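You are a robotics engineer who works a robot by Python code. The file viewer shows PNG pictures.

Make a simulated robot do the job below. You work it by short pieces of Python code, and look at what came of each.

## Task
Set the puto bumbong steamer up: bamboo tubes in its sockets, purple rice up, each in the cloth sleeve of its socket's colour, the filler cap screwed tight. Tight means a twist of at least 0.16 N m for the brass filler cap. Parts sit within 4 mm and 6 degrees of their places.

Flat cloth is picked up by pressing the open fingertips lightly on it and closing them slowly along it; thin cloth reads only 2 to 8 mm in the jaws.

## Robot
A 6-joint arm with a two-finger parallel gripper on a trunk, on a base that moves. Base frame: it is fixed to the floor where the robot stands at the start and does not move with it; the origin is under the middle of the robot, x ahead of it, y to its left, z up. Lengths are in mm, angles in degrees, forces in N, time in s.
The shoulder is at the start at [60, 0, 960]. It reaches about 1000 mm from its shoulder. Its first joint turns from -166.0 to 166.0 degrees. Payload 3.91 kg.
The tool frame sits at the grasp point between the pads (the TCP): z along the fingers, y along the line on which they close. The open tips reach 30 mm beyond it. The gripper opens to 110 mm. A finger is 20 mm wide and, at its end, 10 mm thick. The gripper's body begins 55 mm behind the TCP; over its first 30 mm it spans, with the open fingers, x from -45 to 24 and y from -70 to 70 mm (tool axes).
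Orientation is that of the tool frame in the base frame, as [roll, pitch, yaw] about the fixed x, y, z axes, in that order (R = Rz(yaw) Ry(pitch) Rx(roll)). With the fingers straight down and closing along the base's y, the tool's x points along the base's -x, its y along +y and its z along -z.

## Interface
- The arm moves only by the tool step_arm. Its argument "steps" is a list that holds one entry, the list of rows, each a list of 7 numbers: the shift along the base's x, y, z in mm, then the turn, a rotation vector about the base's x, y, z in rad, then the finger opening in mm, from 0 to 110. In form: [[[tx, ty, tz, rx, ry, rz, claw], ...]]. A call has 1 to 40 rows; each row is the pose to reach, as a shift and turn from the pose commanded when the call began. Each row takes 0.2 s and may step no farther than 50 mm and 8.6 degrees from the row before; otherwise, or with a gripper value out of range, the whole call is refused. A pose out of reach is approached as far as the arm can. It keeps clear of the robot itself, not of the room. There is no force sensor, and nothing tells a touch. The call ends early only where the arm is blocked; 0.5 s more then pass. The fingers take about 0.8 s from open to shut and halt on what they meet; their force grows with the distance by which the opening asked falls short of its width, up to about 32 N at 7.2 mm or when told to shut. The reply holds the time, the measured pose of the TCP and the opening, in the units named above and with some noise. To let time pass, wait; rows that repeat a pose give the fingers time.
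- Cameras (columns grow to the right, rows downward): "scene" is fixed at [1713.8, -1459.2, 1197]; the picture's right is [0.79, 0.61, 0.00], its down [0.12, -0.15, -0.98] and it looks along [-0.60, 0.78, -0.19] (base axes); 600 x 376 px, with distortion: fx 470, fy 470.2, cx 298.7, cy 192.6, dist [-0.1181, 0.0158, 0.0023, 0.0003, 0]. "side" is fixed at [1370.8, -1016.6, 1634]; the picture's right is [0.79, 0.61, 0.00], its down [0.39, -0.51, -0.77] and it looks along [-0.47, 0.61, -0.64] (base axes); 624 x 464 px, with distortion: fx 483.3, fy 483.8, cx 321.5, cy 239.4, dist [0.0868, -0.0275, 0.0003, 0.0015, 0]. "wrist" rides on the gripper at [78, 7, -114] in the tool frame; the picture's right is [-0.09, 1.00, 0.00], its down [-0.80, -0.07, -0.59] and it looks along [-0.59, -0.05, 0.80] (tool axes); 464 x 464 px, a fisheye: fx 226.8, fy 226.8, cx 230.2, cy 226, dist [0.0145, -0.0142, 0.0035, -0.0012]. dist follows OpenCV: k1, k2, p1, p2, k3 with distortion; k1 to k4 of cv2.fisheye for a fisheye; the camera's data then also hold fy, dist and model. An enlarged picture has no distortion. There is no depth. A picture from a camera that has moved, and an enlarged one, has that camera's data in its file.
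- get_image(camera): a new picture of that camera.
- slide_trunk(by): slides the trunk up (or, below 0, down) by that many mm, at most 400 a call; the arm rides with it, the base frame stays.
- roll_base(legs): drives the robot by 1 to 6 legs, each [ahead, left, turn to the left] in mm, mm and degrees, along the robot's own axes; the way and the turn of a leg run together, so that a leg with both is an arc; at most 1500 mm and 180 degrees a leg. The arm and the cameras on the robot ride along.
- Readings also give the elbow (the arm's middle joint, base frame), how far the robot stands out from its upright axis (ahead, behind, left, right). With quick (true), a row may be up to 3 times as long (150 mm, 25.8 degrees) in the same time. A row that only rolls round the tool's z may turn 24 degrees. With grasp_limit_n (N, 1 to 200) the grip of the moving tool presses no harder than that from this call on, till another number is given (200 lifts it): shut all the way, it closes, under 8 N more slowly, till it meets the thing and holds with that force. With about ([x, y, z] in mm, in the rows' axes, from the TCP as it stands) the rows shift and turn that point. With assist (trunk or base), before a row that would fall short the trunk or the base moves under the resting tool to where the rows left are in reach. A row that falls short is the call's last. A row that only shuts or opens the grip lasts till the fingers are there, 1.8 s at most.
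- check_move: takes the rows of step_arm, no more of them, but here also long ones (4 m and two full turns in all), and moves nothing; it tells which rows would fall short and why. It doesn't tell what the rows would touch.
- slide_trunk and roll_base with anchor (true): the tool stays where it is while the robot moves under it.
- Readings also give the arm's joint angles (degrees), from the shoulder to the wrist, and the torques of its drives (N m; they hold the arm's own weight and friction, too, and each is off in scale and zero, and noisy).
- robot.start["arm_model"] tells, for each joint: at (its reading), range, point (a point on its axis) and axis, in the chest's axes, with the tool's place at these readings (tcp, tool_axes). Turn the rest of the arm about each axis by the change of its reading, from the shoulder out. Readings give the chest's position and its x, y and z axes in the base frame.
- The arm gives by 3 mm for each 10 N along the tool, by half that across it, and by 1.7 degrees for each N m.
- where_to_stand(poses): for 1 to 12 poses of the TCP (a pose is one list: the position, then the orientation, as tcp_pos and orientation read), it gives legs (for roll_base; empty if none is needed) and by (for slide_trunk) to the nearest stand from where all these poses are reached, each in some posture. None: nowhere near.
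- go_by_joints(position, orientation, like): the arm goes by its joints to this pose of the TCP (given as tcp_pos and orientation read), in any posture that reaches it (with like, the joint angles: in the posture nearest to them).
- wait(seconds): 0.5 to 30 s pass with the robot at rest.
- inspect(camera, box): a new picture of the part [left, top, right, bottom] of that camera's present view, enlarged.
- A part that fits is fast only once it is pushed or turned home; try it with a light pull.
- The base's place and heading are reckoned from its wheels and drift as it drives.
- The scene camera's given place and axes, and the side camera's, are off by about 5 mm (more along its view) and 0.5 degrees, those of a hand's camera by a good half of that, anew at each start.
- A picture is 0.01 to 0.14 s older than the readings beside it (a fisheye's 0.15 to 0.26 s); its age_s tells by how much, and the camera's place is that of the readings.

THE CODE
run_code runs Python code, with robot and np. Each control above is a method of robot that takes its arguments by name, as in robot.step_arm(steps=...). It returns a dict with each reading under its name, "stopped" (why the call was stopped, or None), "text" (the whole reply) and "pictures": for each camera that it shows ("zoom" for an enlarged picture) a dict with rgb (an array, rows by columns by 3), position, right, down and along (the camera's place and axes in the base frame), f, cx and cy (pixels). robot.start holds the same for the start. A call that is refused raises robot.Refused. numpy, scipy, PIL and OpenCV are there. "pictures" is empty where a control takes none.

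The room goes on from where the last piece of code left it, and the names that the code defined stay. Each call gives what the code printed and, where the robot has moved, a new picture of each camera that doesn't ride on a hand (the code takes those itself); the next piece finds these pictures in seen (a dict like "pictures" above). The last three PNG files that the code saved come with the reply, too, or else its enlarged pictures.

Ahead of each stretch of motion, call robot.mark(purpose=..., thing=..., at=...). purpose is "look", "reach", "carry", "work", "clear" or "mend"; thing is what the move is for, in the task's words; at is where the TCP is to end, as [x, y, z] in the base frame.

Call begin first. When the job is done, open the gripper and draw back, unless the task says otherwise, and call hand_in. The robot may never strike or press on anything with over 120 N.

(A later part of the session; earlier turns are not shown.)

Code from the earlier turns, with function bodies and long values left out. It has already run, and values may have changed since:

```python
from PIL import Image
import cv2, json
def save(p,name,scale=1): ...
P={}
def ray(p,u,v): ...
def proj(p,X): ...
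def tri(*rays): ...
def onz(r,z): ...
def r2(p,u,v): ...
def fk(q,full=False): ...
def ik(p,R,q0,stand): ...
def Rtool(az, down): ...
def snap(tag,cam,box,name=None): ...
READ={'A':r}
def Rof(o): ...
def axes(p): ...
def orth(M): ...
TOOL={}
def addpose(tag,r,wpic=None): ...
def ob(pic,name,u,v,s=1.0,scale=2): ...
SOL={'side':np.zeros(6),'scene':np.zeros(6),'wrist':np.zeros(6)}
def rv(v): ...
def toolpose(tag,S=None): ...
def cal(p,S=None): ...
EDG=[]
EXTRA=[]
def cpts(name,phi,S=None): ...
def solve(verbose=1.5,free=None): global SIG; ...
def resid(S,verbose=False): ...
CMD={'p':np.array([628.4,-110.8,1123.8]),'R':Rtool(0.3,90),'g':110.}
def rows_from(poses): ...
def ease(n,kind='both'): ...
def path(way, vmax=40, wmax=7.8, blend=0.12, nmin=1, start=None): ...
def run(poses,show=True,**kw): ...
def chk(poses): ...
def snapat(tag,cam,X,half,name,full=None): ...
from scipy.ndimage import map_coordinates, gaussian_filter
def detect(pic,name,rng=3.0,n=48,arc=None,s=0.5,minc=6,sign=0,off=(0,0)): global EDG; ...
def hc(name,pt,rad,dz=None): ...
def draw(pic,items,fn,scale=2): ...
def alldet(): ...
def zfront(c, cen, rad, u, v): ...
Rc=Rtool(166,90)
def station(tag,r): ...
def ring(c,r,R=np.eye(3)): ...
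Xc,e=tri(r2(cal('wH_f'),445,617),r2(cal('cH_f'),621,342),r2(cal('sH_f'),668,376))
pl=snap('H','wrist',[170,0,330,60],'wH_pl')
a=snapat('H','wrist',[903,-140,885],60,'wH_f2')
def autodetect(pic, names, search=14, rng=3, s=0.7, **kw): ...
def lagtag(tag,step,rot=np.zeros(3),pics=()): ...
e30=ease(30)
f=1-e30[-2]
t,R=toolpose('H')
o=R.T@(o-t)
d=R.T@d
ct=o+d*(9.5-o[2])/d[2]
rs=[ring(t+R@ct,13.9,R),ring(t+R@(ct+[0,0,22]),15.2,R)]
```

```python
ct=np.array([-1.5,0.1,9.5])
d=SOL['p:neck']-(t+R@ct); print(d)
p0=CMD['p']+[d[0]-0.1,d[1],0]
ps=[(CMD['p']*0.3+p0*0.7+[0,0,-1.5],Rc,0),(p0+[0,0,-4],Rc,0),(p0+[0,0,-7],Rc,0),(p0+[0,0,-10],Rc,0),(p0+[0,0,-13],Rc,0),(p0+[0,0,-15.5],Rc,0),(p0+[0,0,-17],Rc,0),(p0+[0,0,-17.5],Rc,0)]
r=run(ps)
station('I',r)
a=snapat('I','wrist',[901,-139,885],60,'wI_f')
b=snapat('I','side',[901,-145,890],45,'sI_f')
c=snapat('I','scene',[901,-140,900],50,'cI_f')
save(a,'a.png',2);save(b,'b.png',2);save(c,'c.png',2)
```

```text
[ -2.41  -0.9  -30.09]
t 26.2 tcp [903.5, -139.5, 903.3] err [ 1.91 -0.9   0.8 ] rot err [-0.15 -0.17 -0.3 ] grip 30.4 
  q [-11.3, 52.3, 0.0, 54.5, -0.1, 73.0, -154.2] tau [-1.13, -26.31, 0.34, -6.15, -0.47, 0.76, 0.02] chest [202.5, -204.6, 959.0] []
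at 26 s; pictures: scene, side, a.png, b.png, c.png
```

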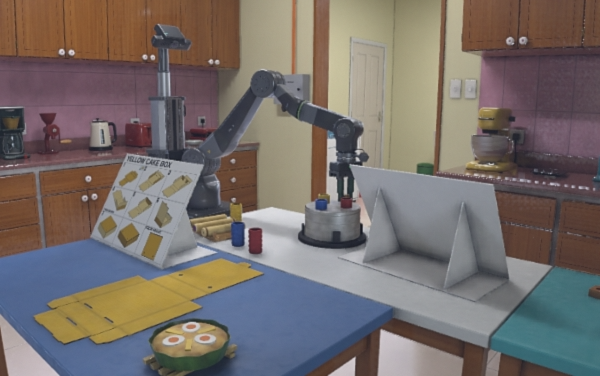

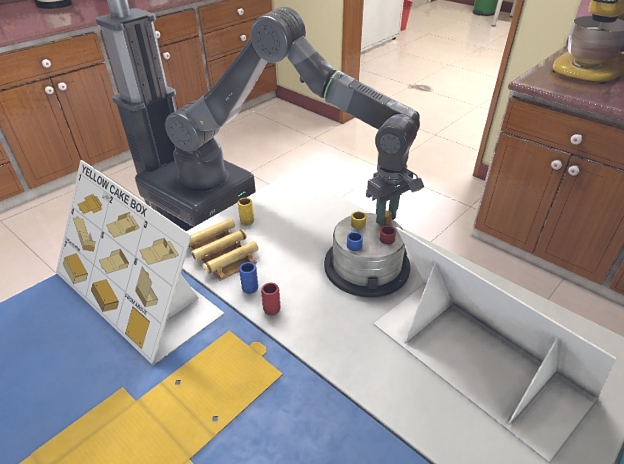

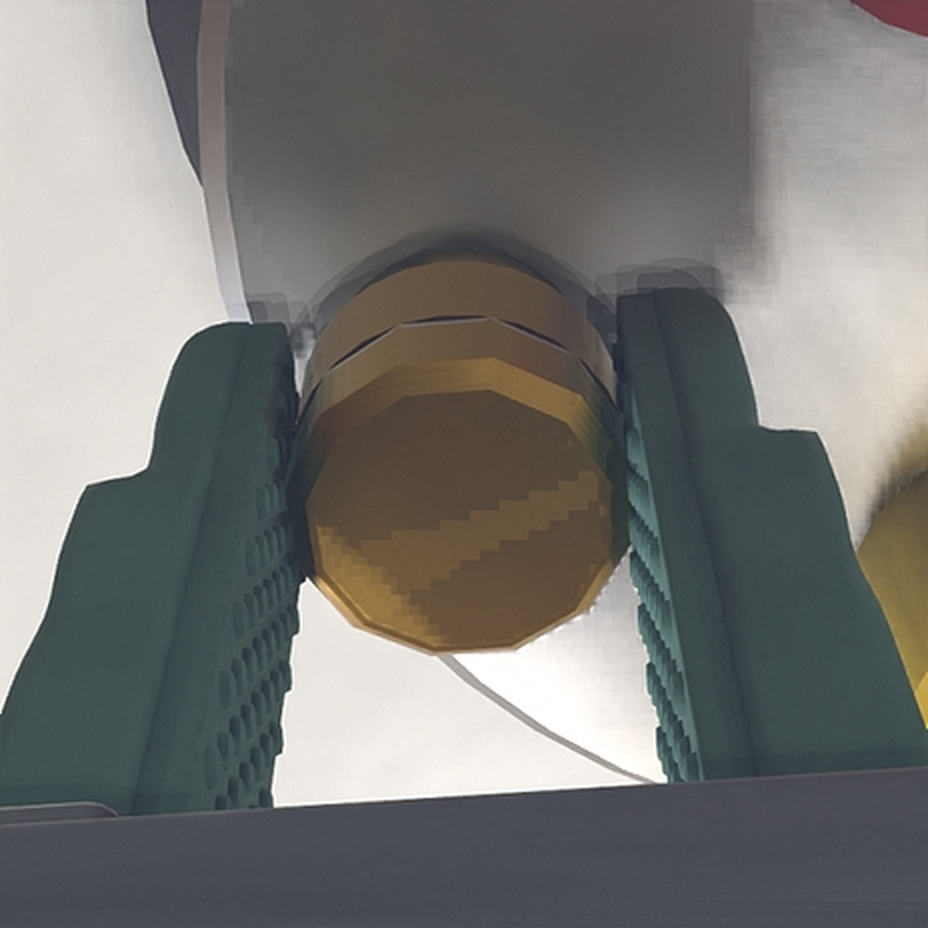

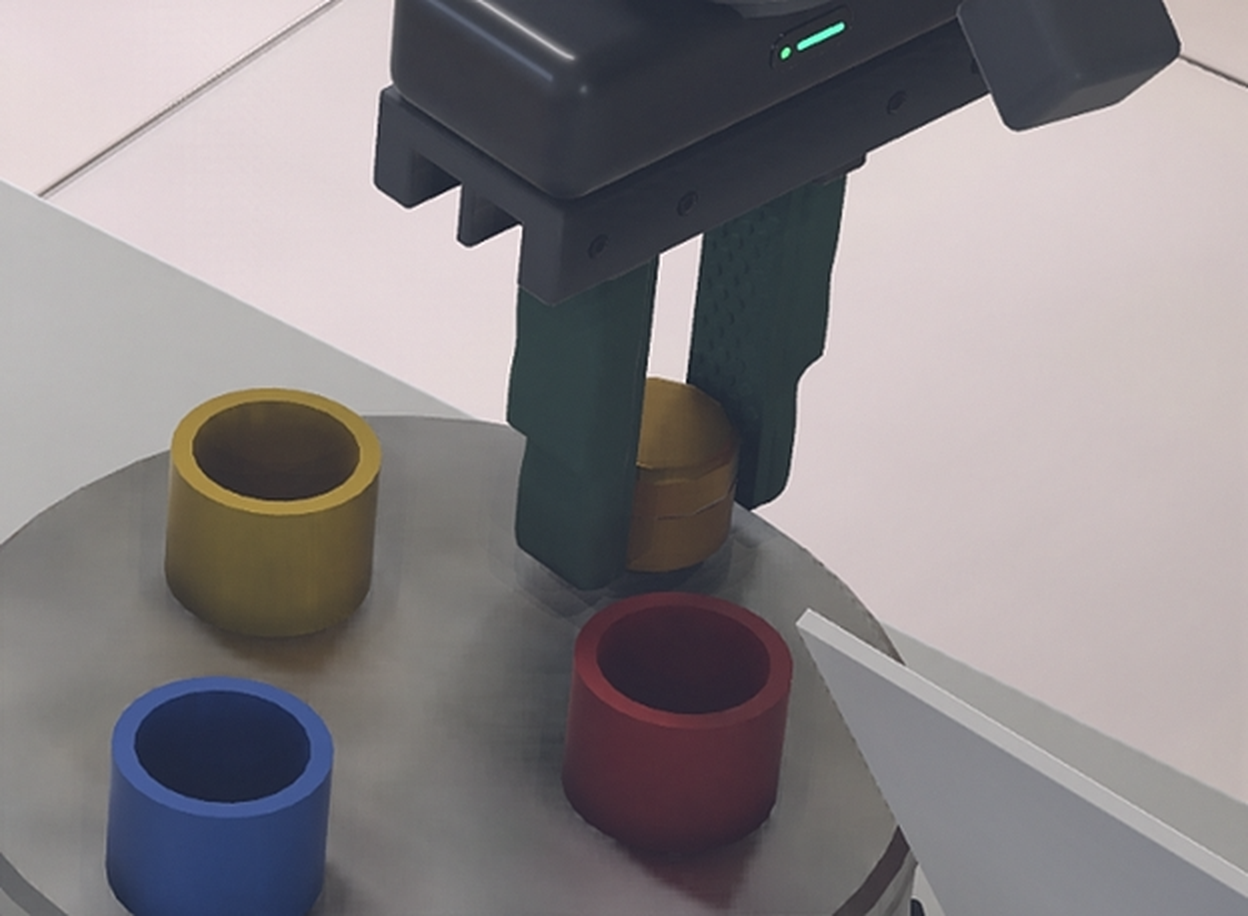

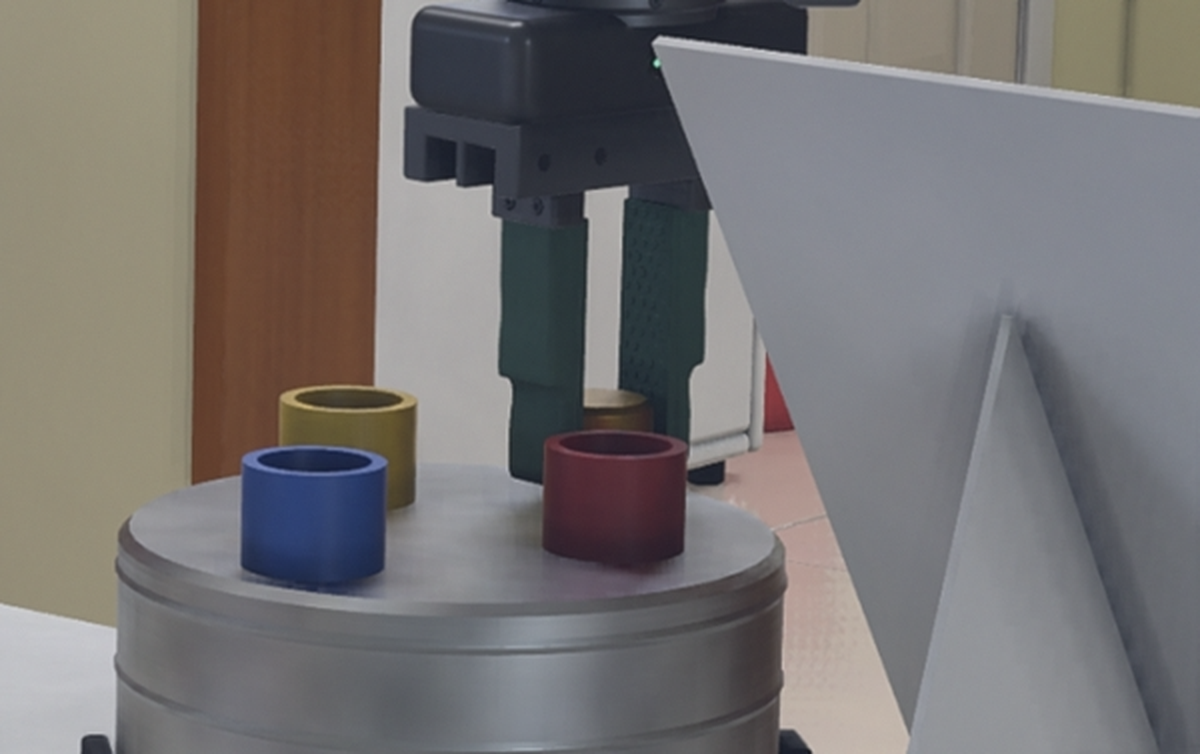

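```python
robot.mark(purpose='work',thing='brass filler cap',at=[901,-139,901])
cax=CMD['p']+Rc@[ct[0],ct[1],0]+[0.5,-0.25,0]; AZ=166.
def screw(to,dz,n):
    global AZ,cax
    ps=[]
    for e in (ease(n) if n>3 else np.arange(1,n+1)/n):
        R_=Rtool(AZ+(to-AZ)*e,90); ps.append((cax+[0,0,dz*e]-R_@[ct[0],ct[1],0],R_,0))
    r=run(ps); AZ=to; cax=cax+[0,0,dz]; return r
try: r=screw(-14,-1.0,16)
except robot.Refused as e:
    print('refused',e); r=screw(-14,-1.0,30)
station('J',r)
a=snapat('J','wrist',[901,-139,885],60,'wJ_f')
b=snapat('J','side',[901,-145,890],45,'sJ_f')
save(a,'a.png',2);save(b,'b.png',2);save(P['wJ'],'c.png',2)
```

```text
t 29.8 tcp [900.2, -139.6, 903.2] err [ 1.06 -1.29  1.7 ] rot err [0.05 0.19 0.1 ] grip 30.2 
  q [-11.3, 52.1, 0.0, 55.0, 0.1, 72.9, 25.5] tau [-0.06, -24.32, 0.35, -6.48, -0.79, 0.11, 0.02] chest [201.9, -204.5, 959.2] []
at 30 s; pictures: scene, side, a.png, b.png, c.png
```

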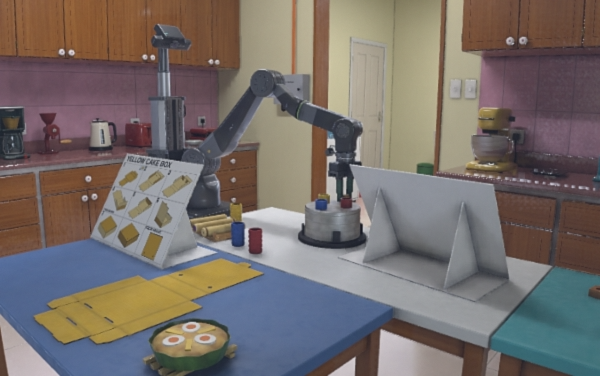

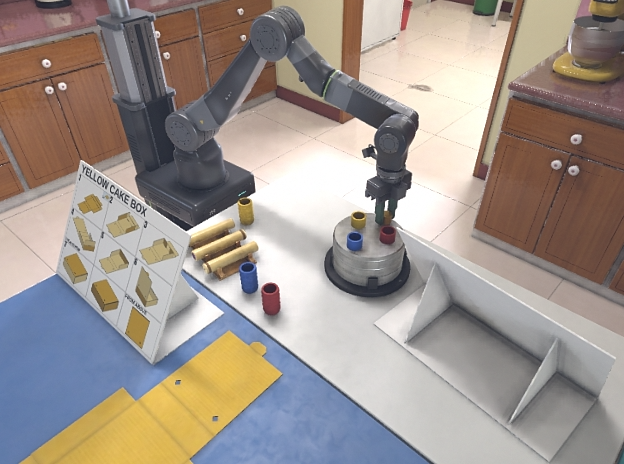

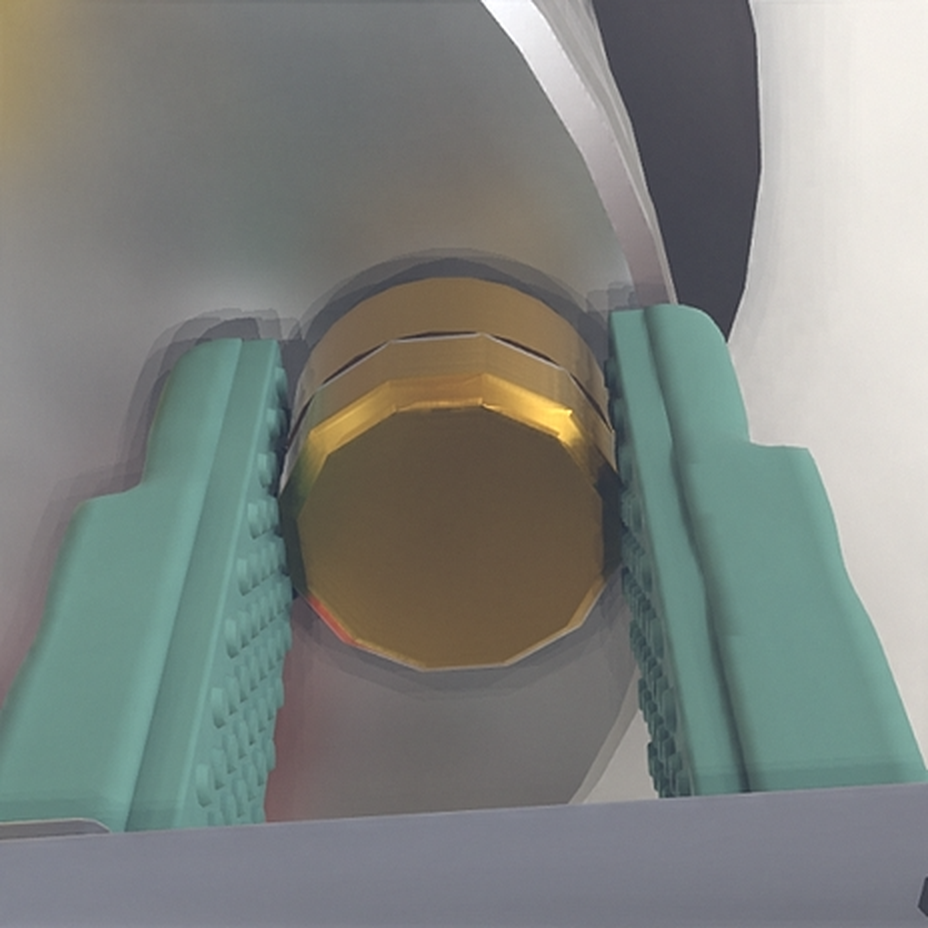

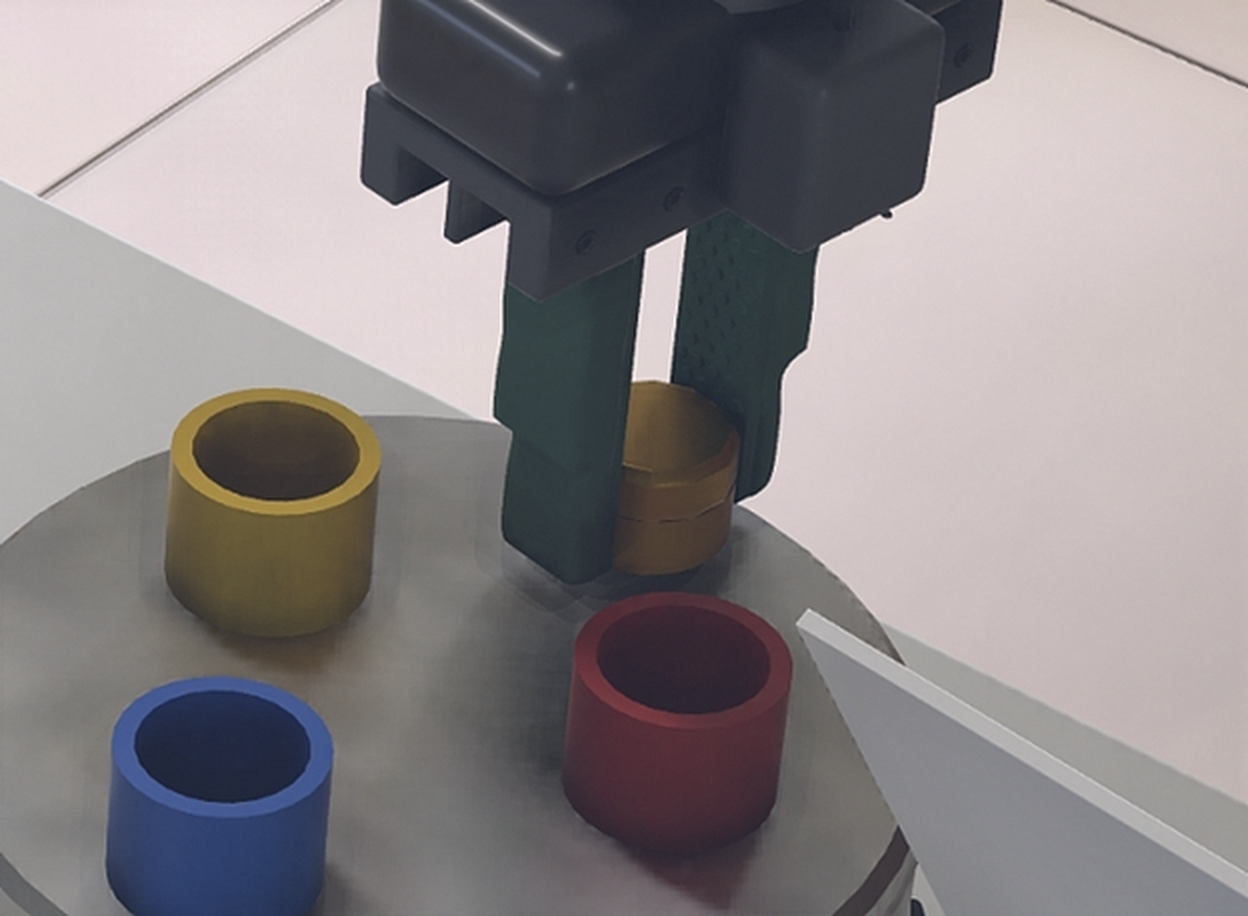

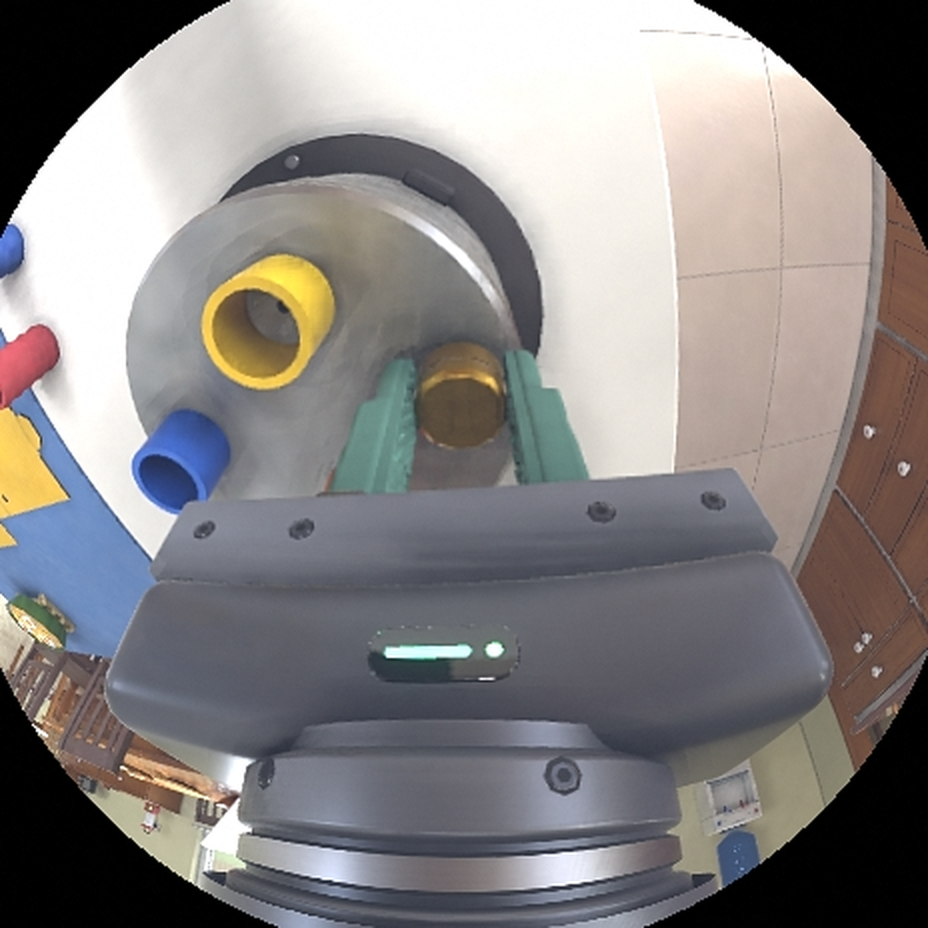

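```python
r=screw(-104,-0.2,9)
station('K',r)
b=snapat('K','side',[901,-145,890],45,'sK_f')
pl=snap('K','wrist',[0,120,200,360],'wK_pl')
save(pl,'a.png',2);save(b,'b.png',2);save(P['wK'],'c.png',2)
```

```text
t 32.0 tcp [902.7, -137.3, 904.1] err [ 1.82 -0.2   2.8 ] rot err [ 0.07 -0.12  0.1 ] grip 30.2 
  q [-11.4, 52.3, 0.0, 54.7, 0.1, 72.7, 115.6] tau [0.68, -23.56, 0.42, -4.86, -0.73, 0.5, 0.06] chest [202.1, -204.4, 959.2] []
at 32 s; pictures: scene, side, a.png, b.png, c.png
```

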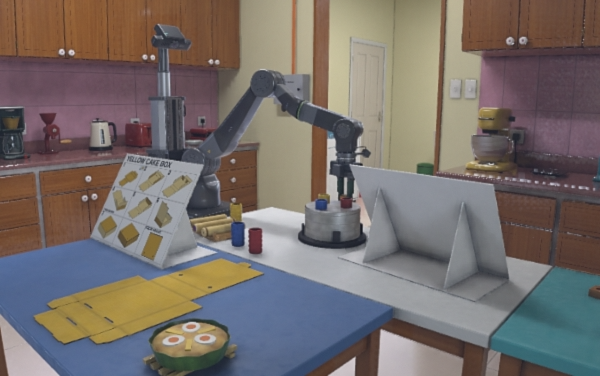

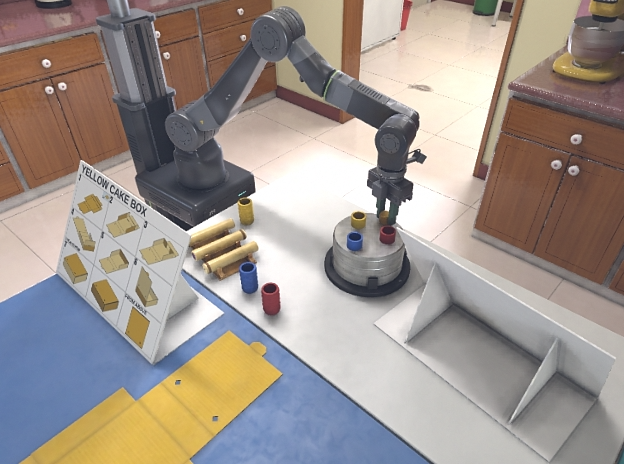

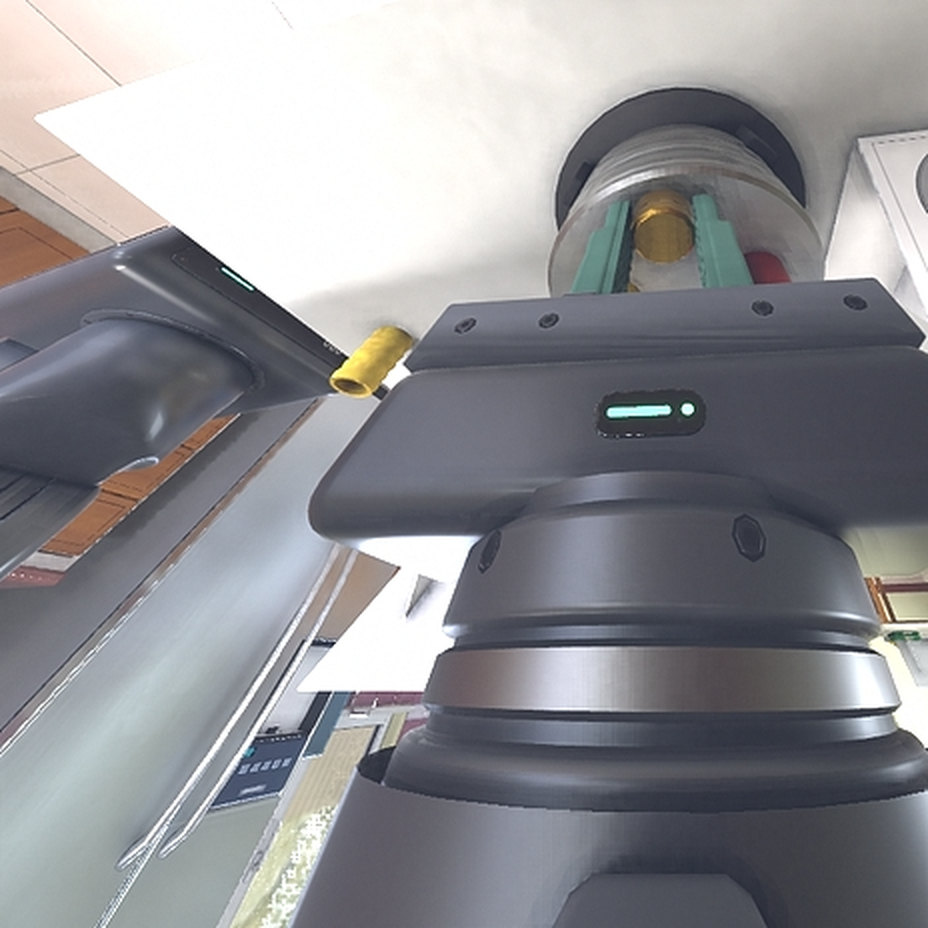

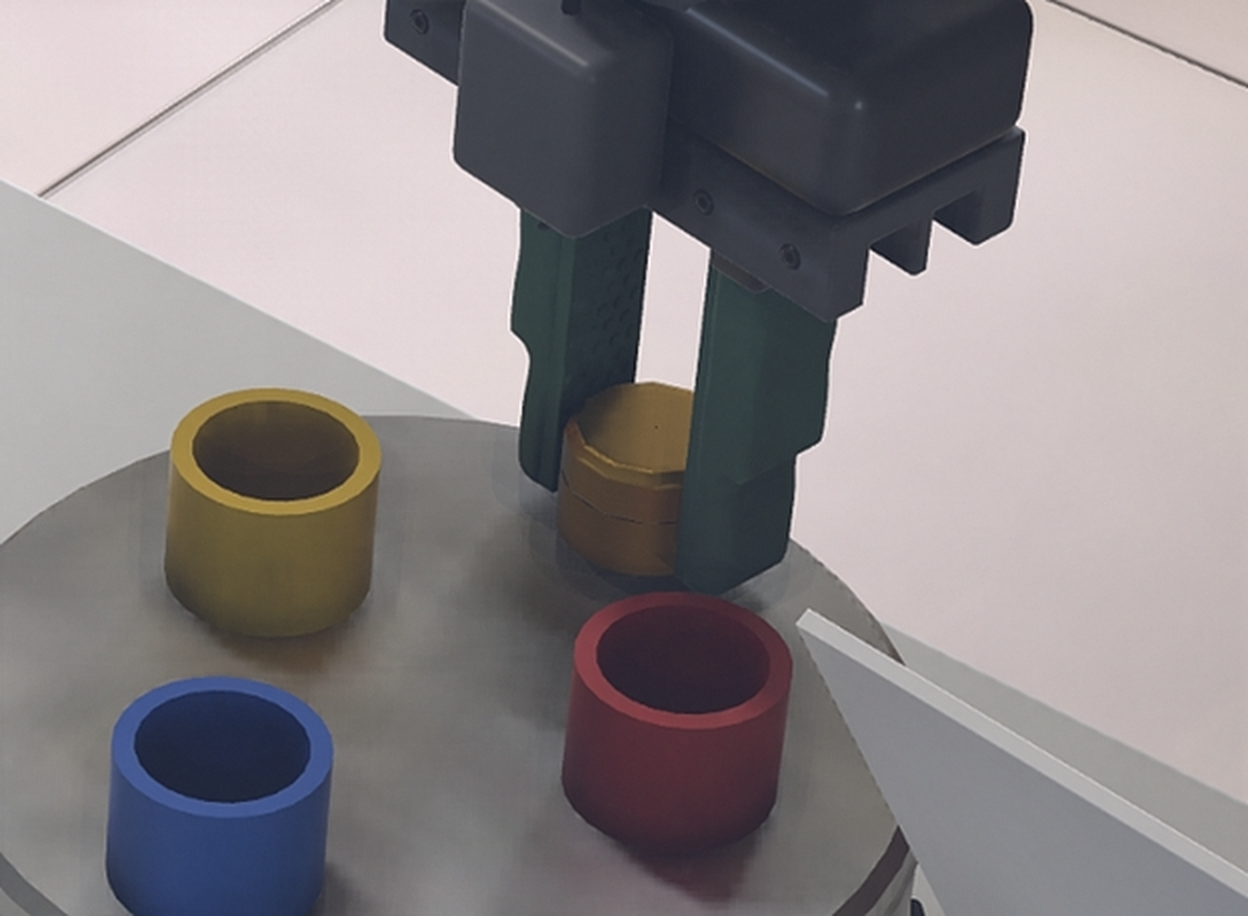

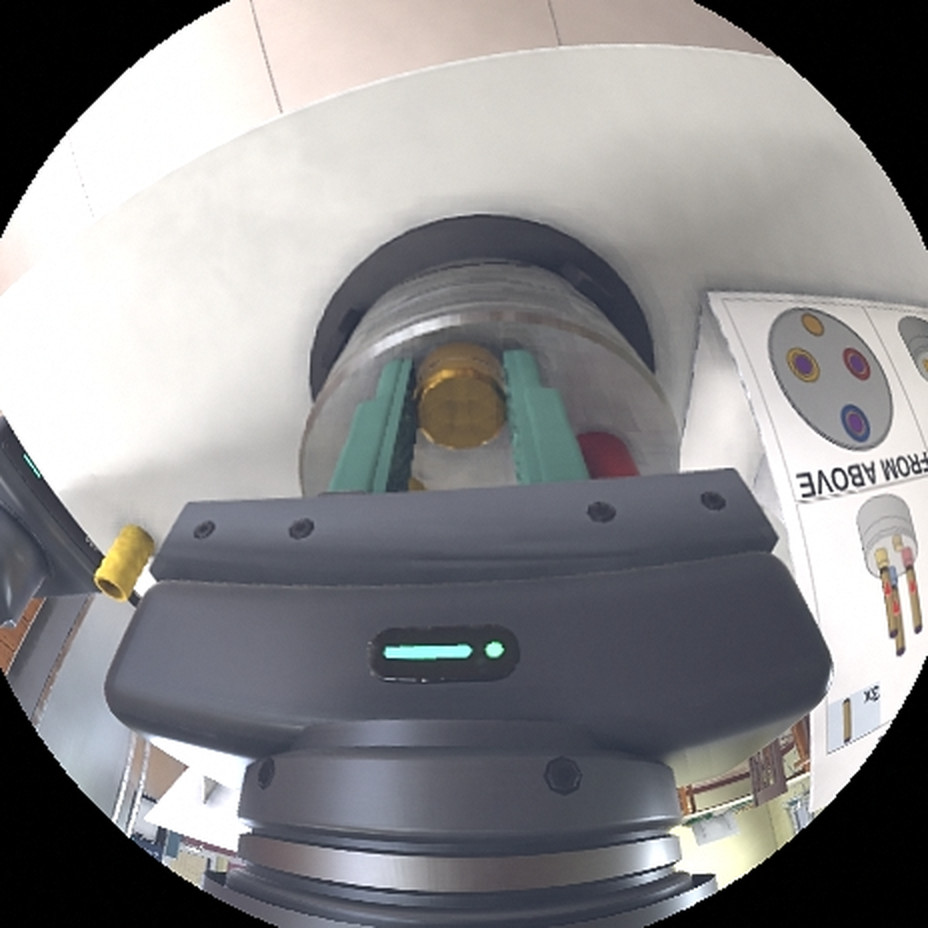

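```python
pl=snap('K','wrist',[340,130,464,260],'wK_pl');pl2=snap('K','wrist',[380,230,464,400],'wK_pl2')
def rect(pics,fn):
    TL=np.array([1445,-390,1026.]);TR=np.array([1030,-316,1026.])
    BR=onz(r2(cal('wK'),707,291),762.)
    ux=TL-TR;vy=TR-BR
    U,V=np.meshgrid(np.linspace(1.05,-0.05,1100),np.linspace(1.05,-0.05,800))
    X=BR+U[...,None]*ux+V[...,None]*vy
    out=np.zeros((800,1100,3),np.uint8)
    for k in pics:
        c=cal(k);uv=proj(c,X.reshape(-1,3)).reshape(800,1100,2).astype(np.float32)
        im=cv2.remap(c['rgb'],uv[...,0],uv[...,1],cv2.INTER_CUBIC)
        m=(uv[...,0]>0)&(uv[...,0]<c['rgb'].shape[1]-1)&(uv[...,1]>0)&(uv[...,1]<c['rgb'].shape[0]-1)
        out[m]=im[m]
    Image.fromarray(out).save(fn);print(BR)
rect(['wK','wK_pl2','wK_pl'],'a.png')
Image.fromarray(pl2['rgb'][::-1,::-1]).resize((928,928),Image.LANCZOS).save('b.png')
```

```text
[1052.73 -176.53  762.  ]
at 32 s; pictures: a.png, b.png
```

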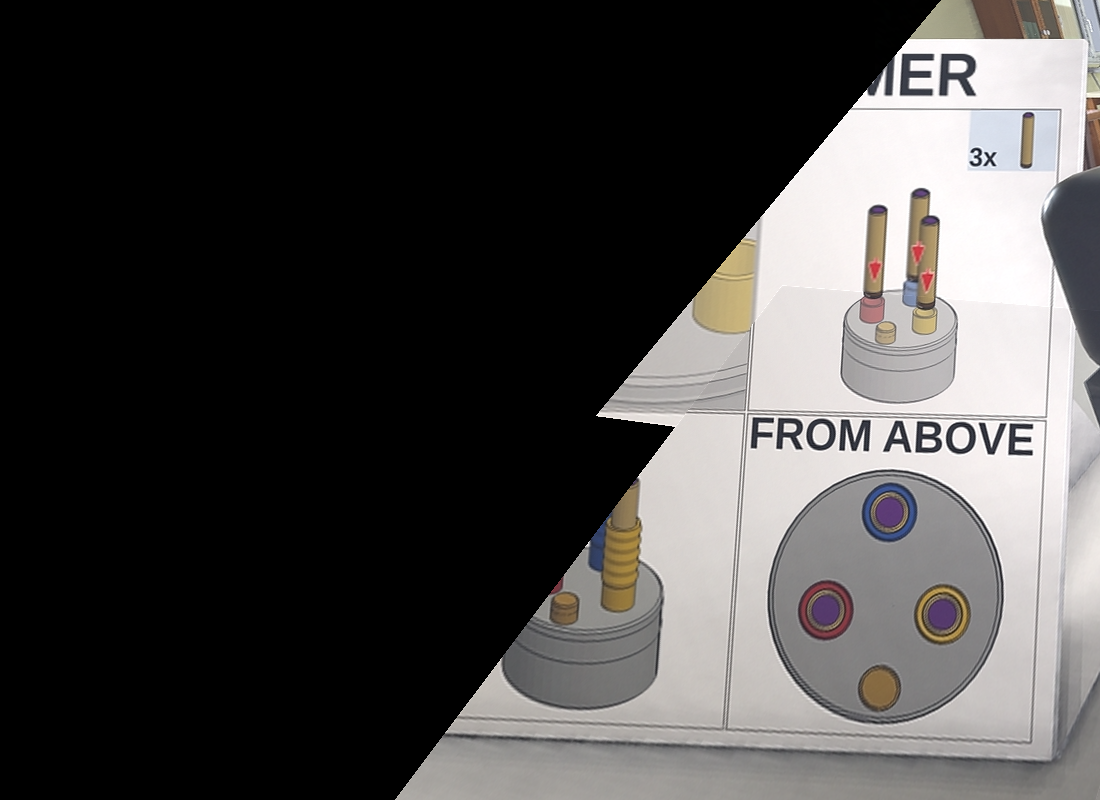

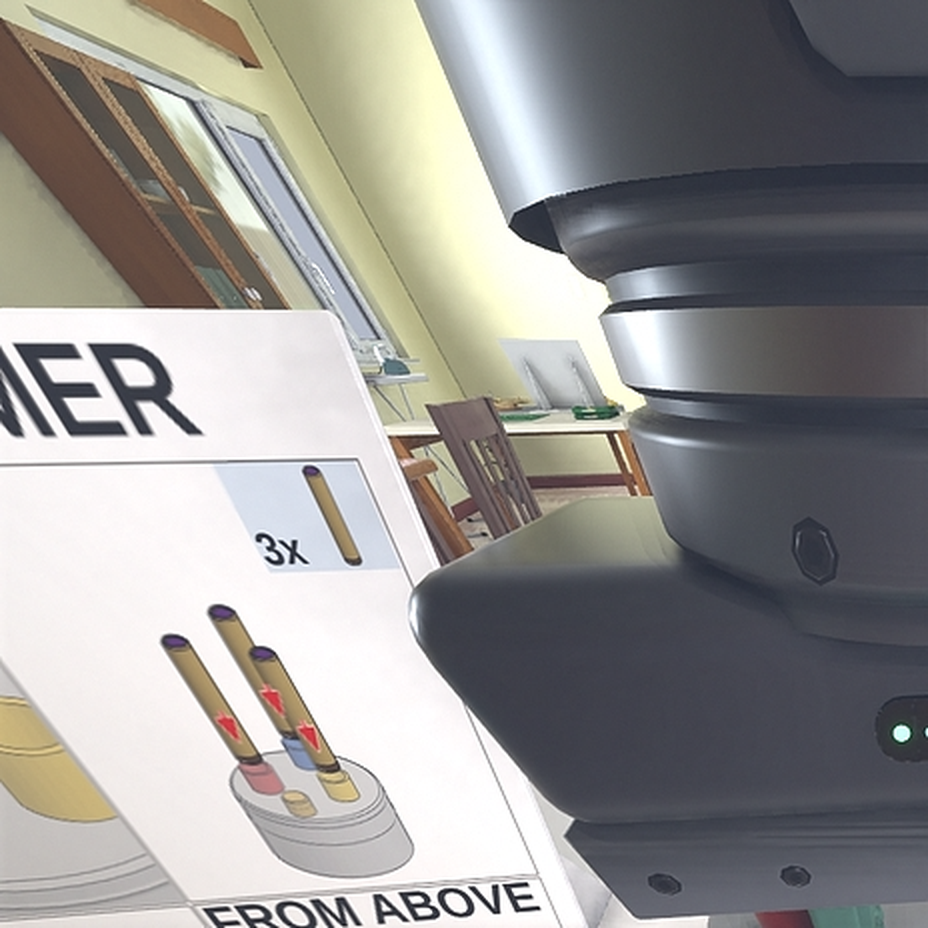

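```python
r=screw(-130,0,4)
if abs(r['joint torques'][6])<0.25: r=screw(-156,0,4)
station('L',r)
a=snapat('L','wrist',[901,-139,885],60,'wL_f')
b=snapat('L','side',[901,-145,890],45,'sL_f')
save(a,'a.png',2);save(b,'b.png',2)
```

```text
t 33.3 tcp [903.3, -138.0, 902.8] err [ 1.8  -0.63  1.5 ] rot err [ 0.01 -0.14 -0.  ] grip 30.2 
  q [-11.5, 52.3, 0.0, 54.7, 0.0, 72.7, 141.7] tau [-0.66, -24.86, 0.31, -5.15, -0.4, 0.89, 0.08] chest [202.5, -204.6, 959.2] []
t 34.4 tcp [903.9, -138.4, 903.5] err [ 1.96 -0.52  2.2 ] rot err [-0.05 -0.13  0.2 ] grip 30.2 
  q [-11.4, 52.3, 0.0, 54.6, -0.1, 72.7, 167.5] tau [-0.48, -25.01, 0.41, -5.09, -0.37, 0.7, 0.08] chest [202.5, -204.6, 959.2] []
at 34 s; pictures: scene, side, a.png, b.png
```

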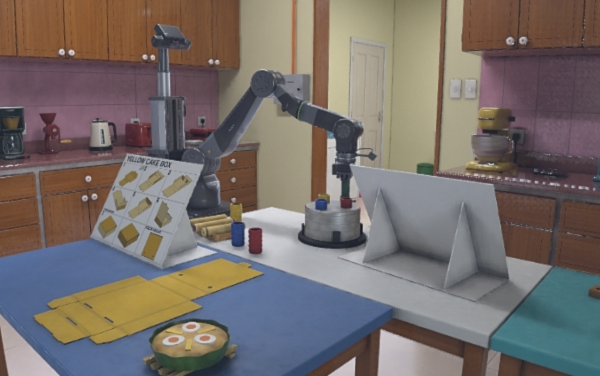

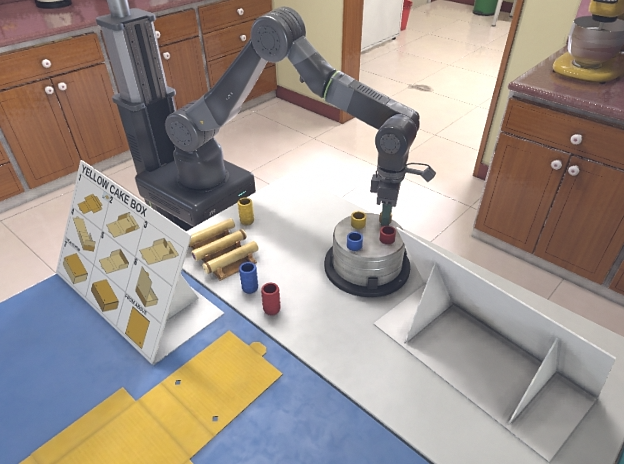

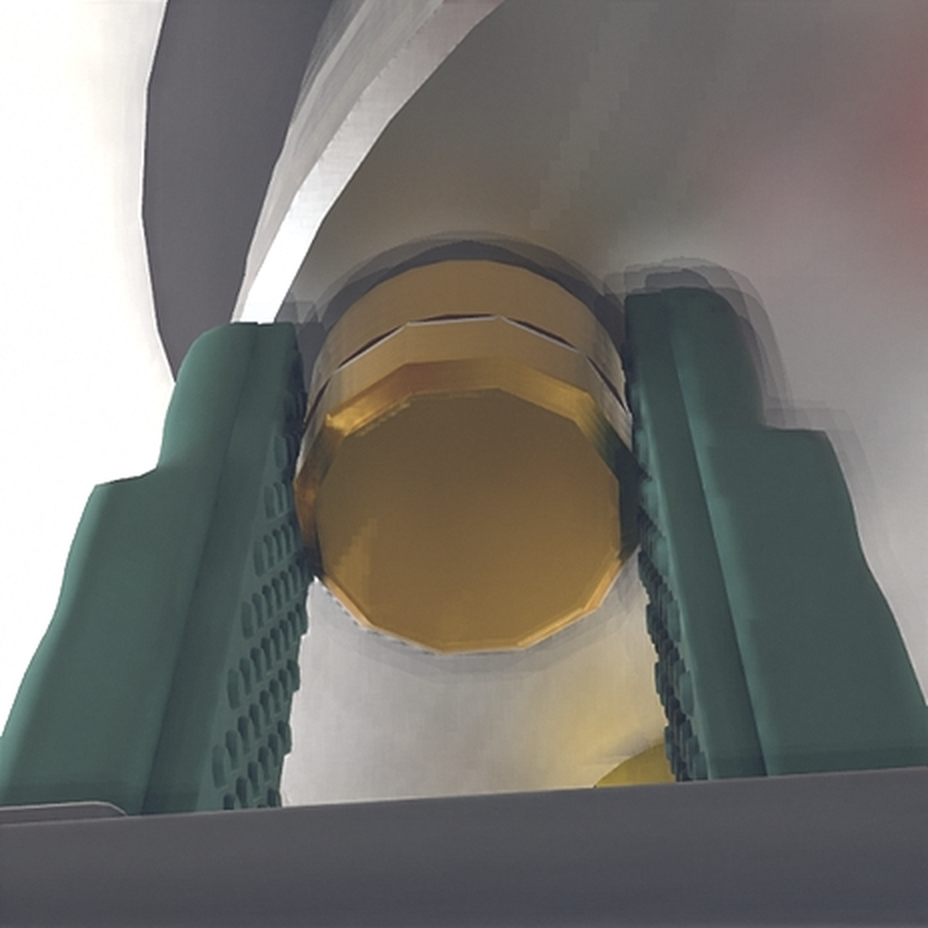

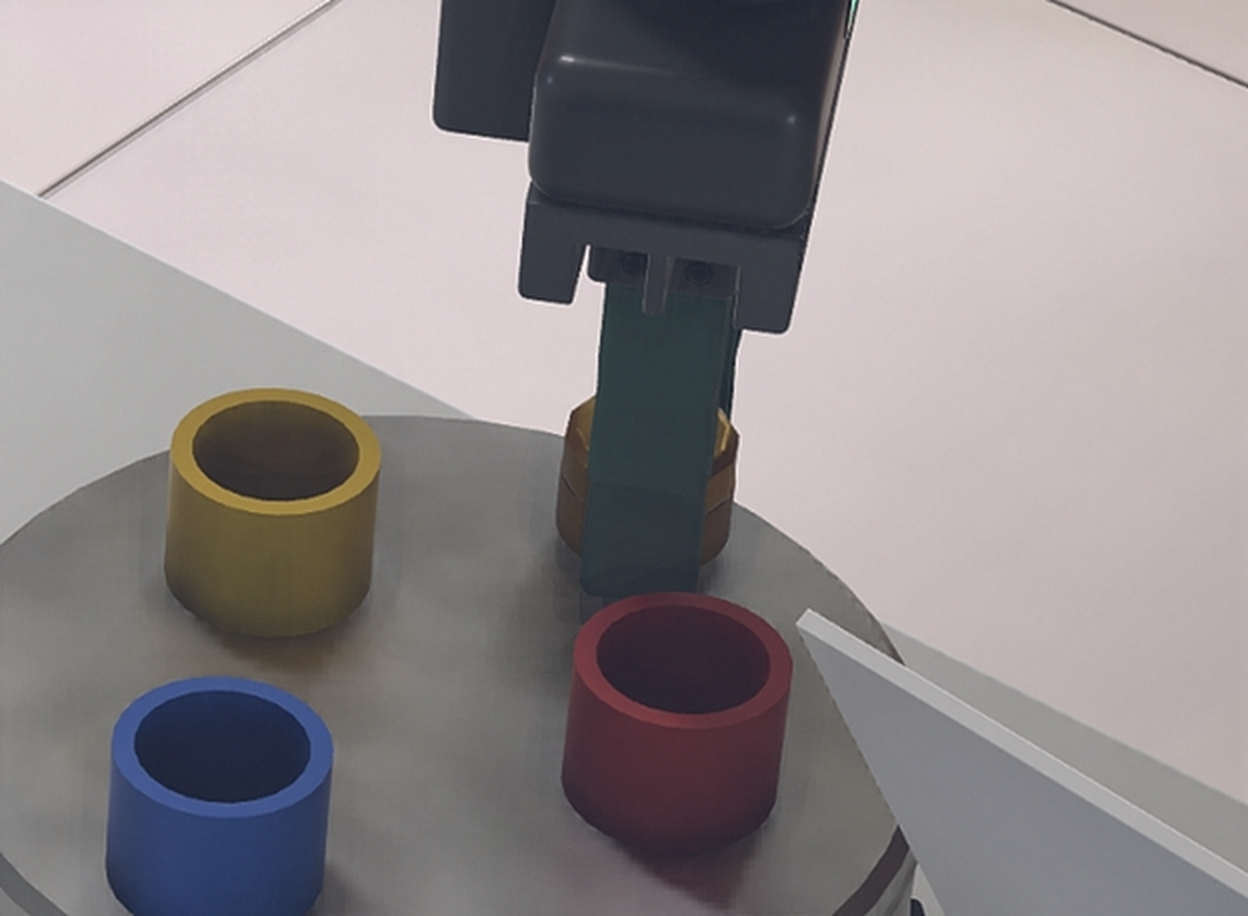

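```python
p1=np.array([901.1,-138.3,902.3])
ps=[(CMD['p'],CMD['R'],43.)]
for e in ease(16): ps.append((CMD['p']+(p1-CMD['p'])*min(1,e*4),Rtool(-156+240*e,90),43.))
ps.append((p1,Rtool(84,90),0.))
r=run(ps); AZ=84.; cax=p1.copy(); ct=np.array([0,0,9.5])
station('M',r)
a=snapat('M','wrist',[901,-139,885],60,'wM_f');save(a,'a.png',2)
r=screw(54,-0.4,4)
```

```text
t 39.6 tcp [901.6, -139.5, 902.5] err [ 0.5 -1.2  0.2] rot err [-0.08  0.21  0.2 ] grip 30.5 
  q [-11.3, 52.4, 0.0, 54.5, 0.1, 73.2, -72.6] tau [-0.19, -28.36, 0.3, -8.07, -1.1, -0.1, 0.02] chest [202.3, -204.5, 959.2] []
t 40.8 tcp [901.1, -139.4, 902.4] err [ 0.  -1.1  0.5] rot err [-0.02  0.14  0.1 ] grip 30.1 
  q [-11.3, 52.3, 0.0, 54.9, 0.0, 72.9, -42.5] tau [-1.6, -26.75, 0.4, -6.33, -0.47, 0.36, 0.1] chest [202.4, -204.7, 959.2] []
at 41 s; pictures: scene, side, a.png
```

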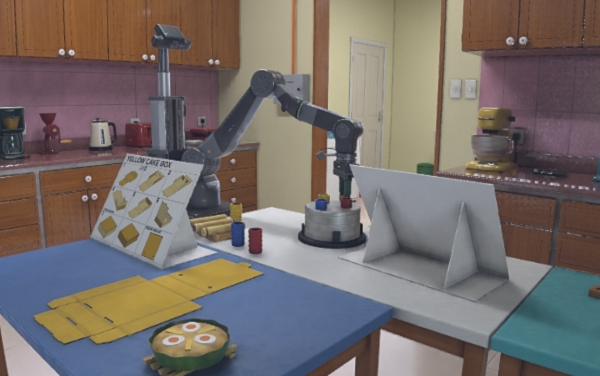

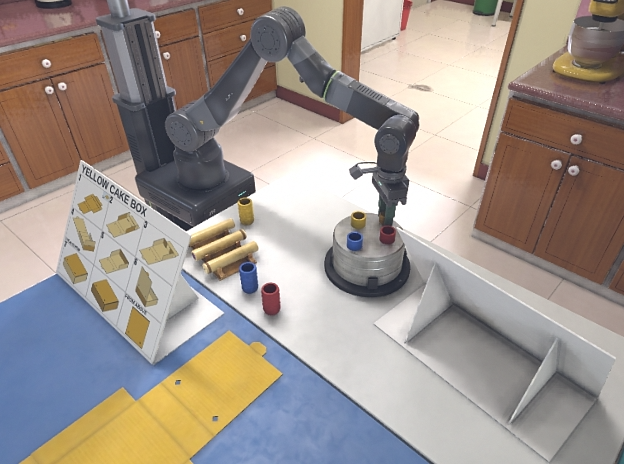

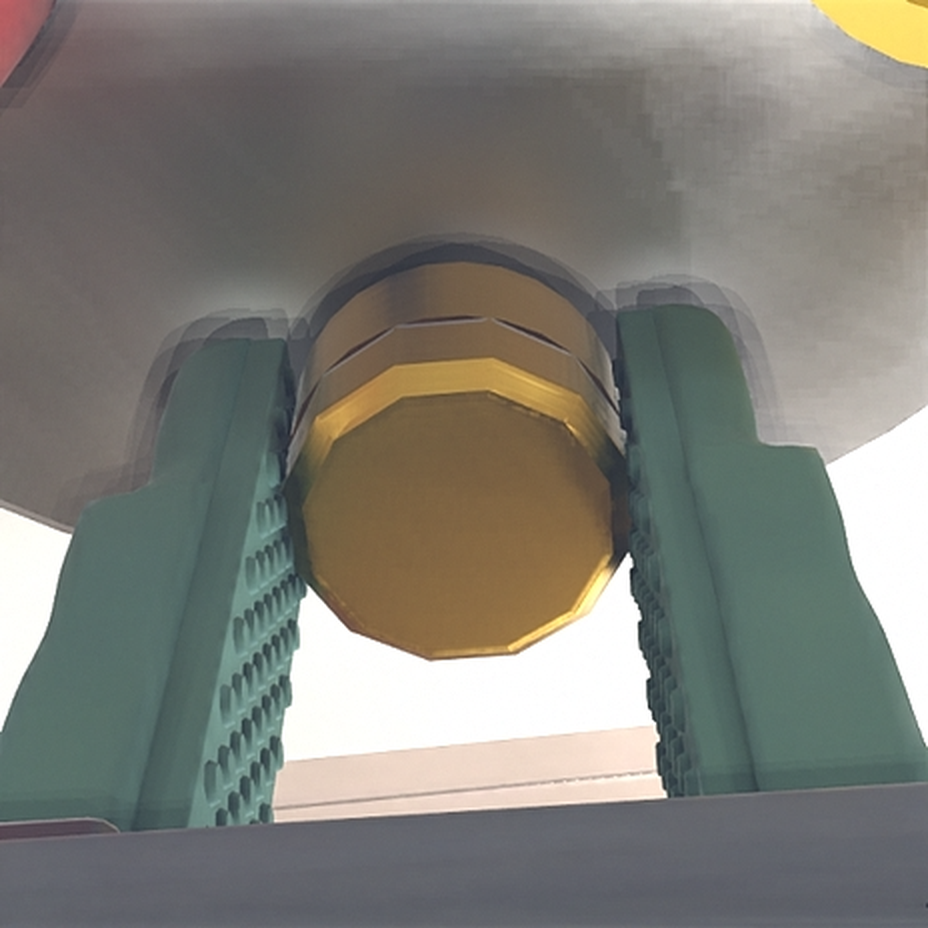

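```python
for i in range(6):
    r=screw(AZ-30,-0.15,3)
    if r['joint torques'][6]>0.2 or r['stopped']: break
print(AZ)
station('N',r)
a=snapat('N','wrist',[901,-139,885],60,'wN_f')
b=snapat('N','side',[901,-145,890],45,'sN_f')
save(a,'a.png',2);save(b,'b.png',2)
```

```text
t 41.7 tcp [901.1, -139.4, 902.2] err [ 0.   -1.1   0.45] rot err [ 0.09  0.04 -0.1 ] grip 30.1 
  q [-11.3, 52.3, 0.0, 54.8, 0.2, 72.9, -12.3] tau [0.0, -26.05, 0.33, -7.28, -0.82, 0.12, 0.02] chest [202.1, -204.5, 959.2] []
t 42.6 tcp [901.9, -139.2, 902.2] err [ 0.8 -0.9  0.6] rot err [ 0.2  -0.02  0.1 ] grip 30.1 
  q [-11.2, 52.2, 0.0, 55.0, 0.2, 72.6, 17.3] tau [0.66, -26.02, 0.41, -6.07, -1.11, 0.8, 0.03] chest [202.3, -204.3, 959.2] []
t 43.5 tcp [901.9, -139.1, 902.1] err [ 0.8  -0.8   0.65] rot err [ 0.22 -0.04 -0.1 ] grip 30.1 
  q [-11.3, 52.3, 0.0, 54.9, 0.2, 72.6, 47.6] tau [0.11, -26.1, 0.37, -6.92, -0.93, 0.07, 0.03] chest [202.1, -204.5, 959.2] []
t 44.5 tcp [901.9, -139.0, 902.0] err [ 0.8 -0.7  0.7] rot err [ 0.17 -0.14 -0.3 ] grip 30.1 
  q [-11.3, 52.2, 0.0, 55.1, 0.1, 72.4, 77.9] tau [-1.06, -26.66, 0.38, -6.23, -0.52, 0.3, 0.01] chest [202.2, -204.7, 959.2] []
t 45.4 tcp [902.0, -139.0, 901.8] err [ 0.9  -0.7   0.65] rot err [-0.02 -0.2   0.1 ] grip 30.1 
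  q [-11.4, 52.2, 0.0, 55.2, 0.0, 72.4, 107.6] tau [-1.52, -28.74, 0.39, -7.01, -0.62, 0.28, 0.03] chest [202.5, -204.7, 959.2] []
t 46.3 tcp [902.1, -139.0, 901.7] err [ 1.  -0.7  0.7] rot err [-0.14 -0.02  0.1 ] grip 30.1 
  q [-11.4, 52.3, 0.0, 55.1, -0.1, 72.4, 137.6] tau [-0.29, -26.69, 0.29, -6.99, -0.84, -0.16, 0.05] chest [202.1, -204.6, 959.2] []
-126
at 46 s; pictures: scene, side, a.png, b.png
```

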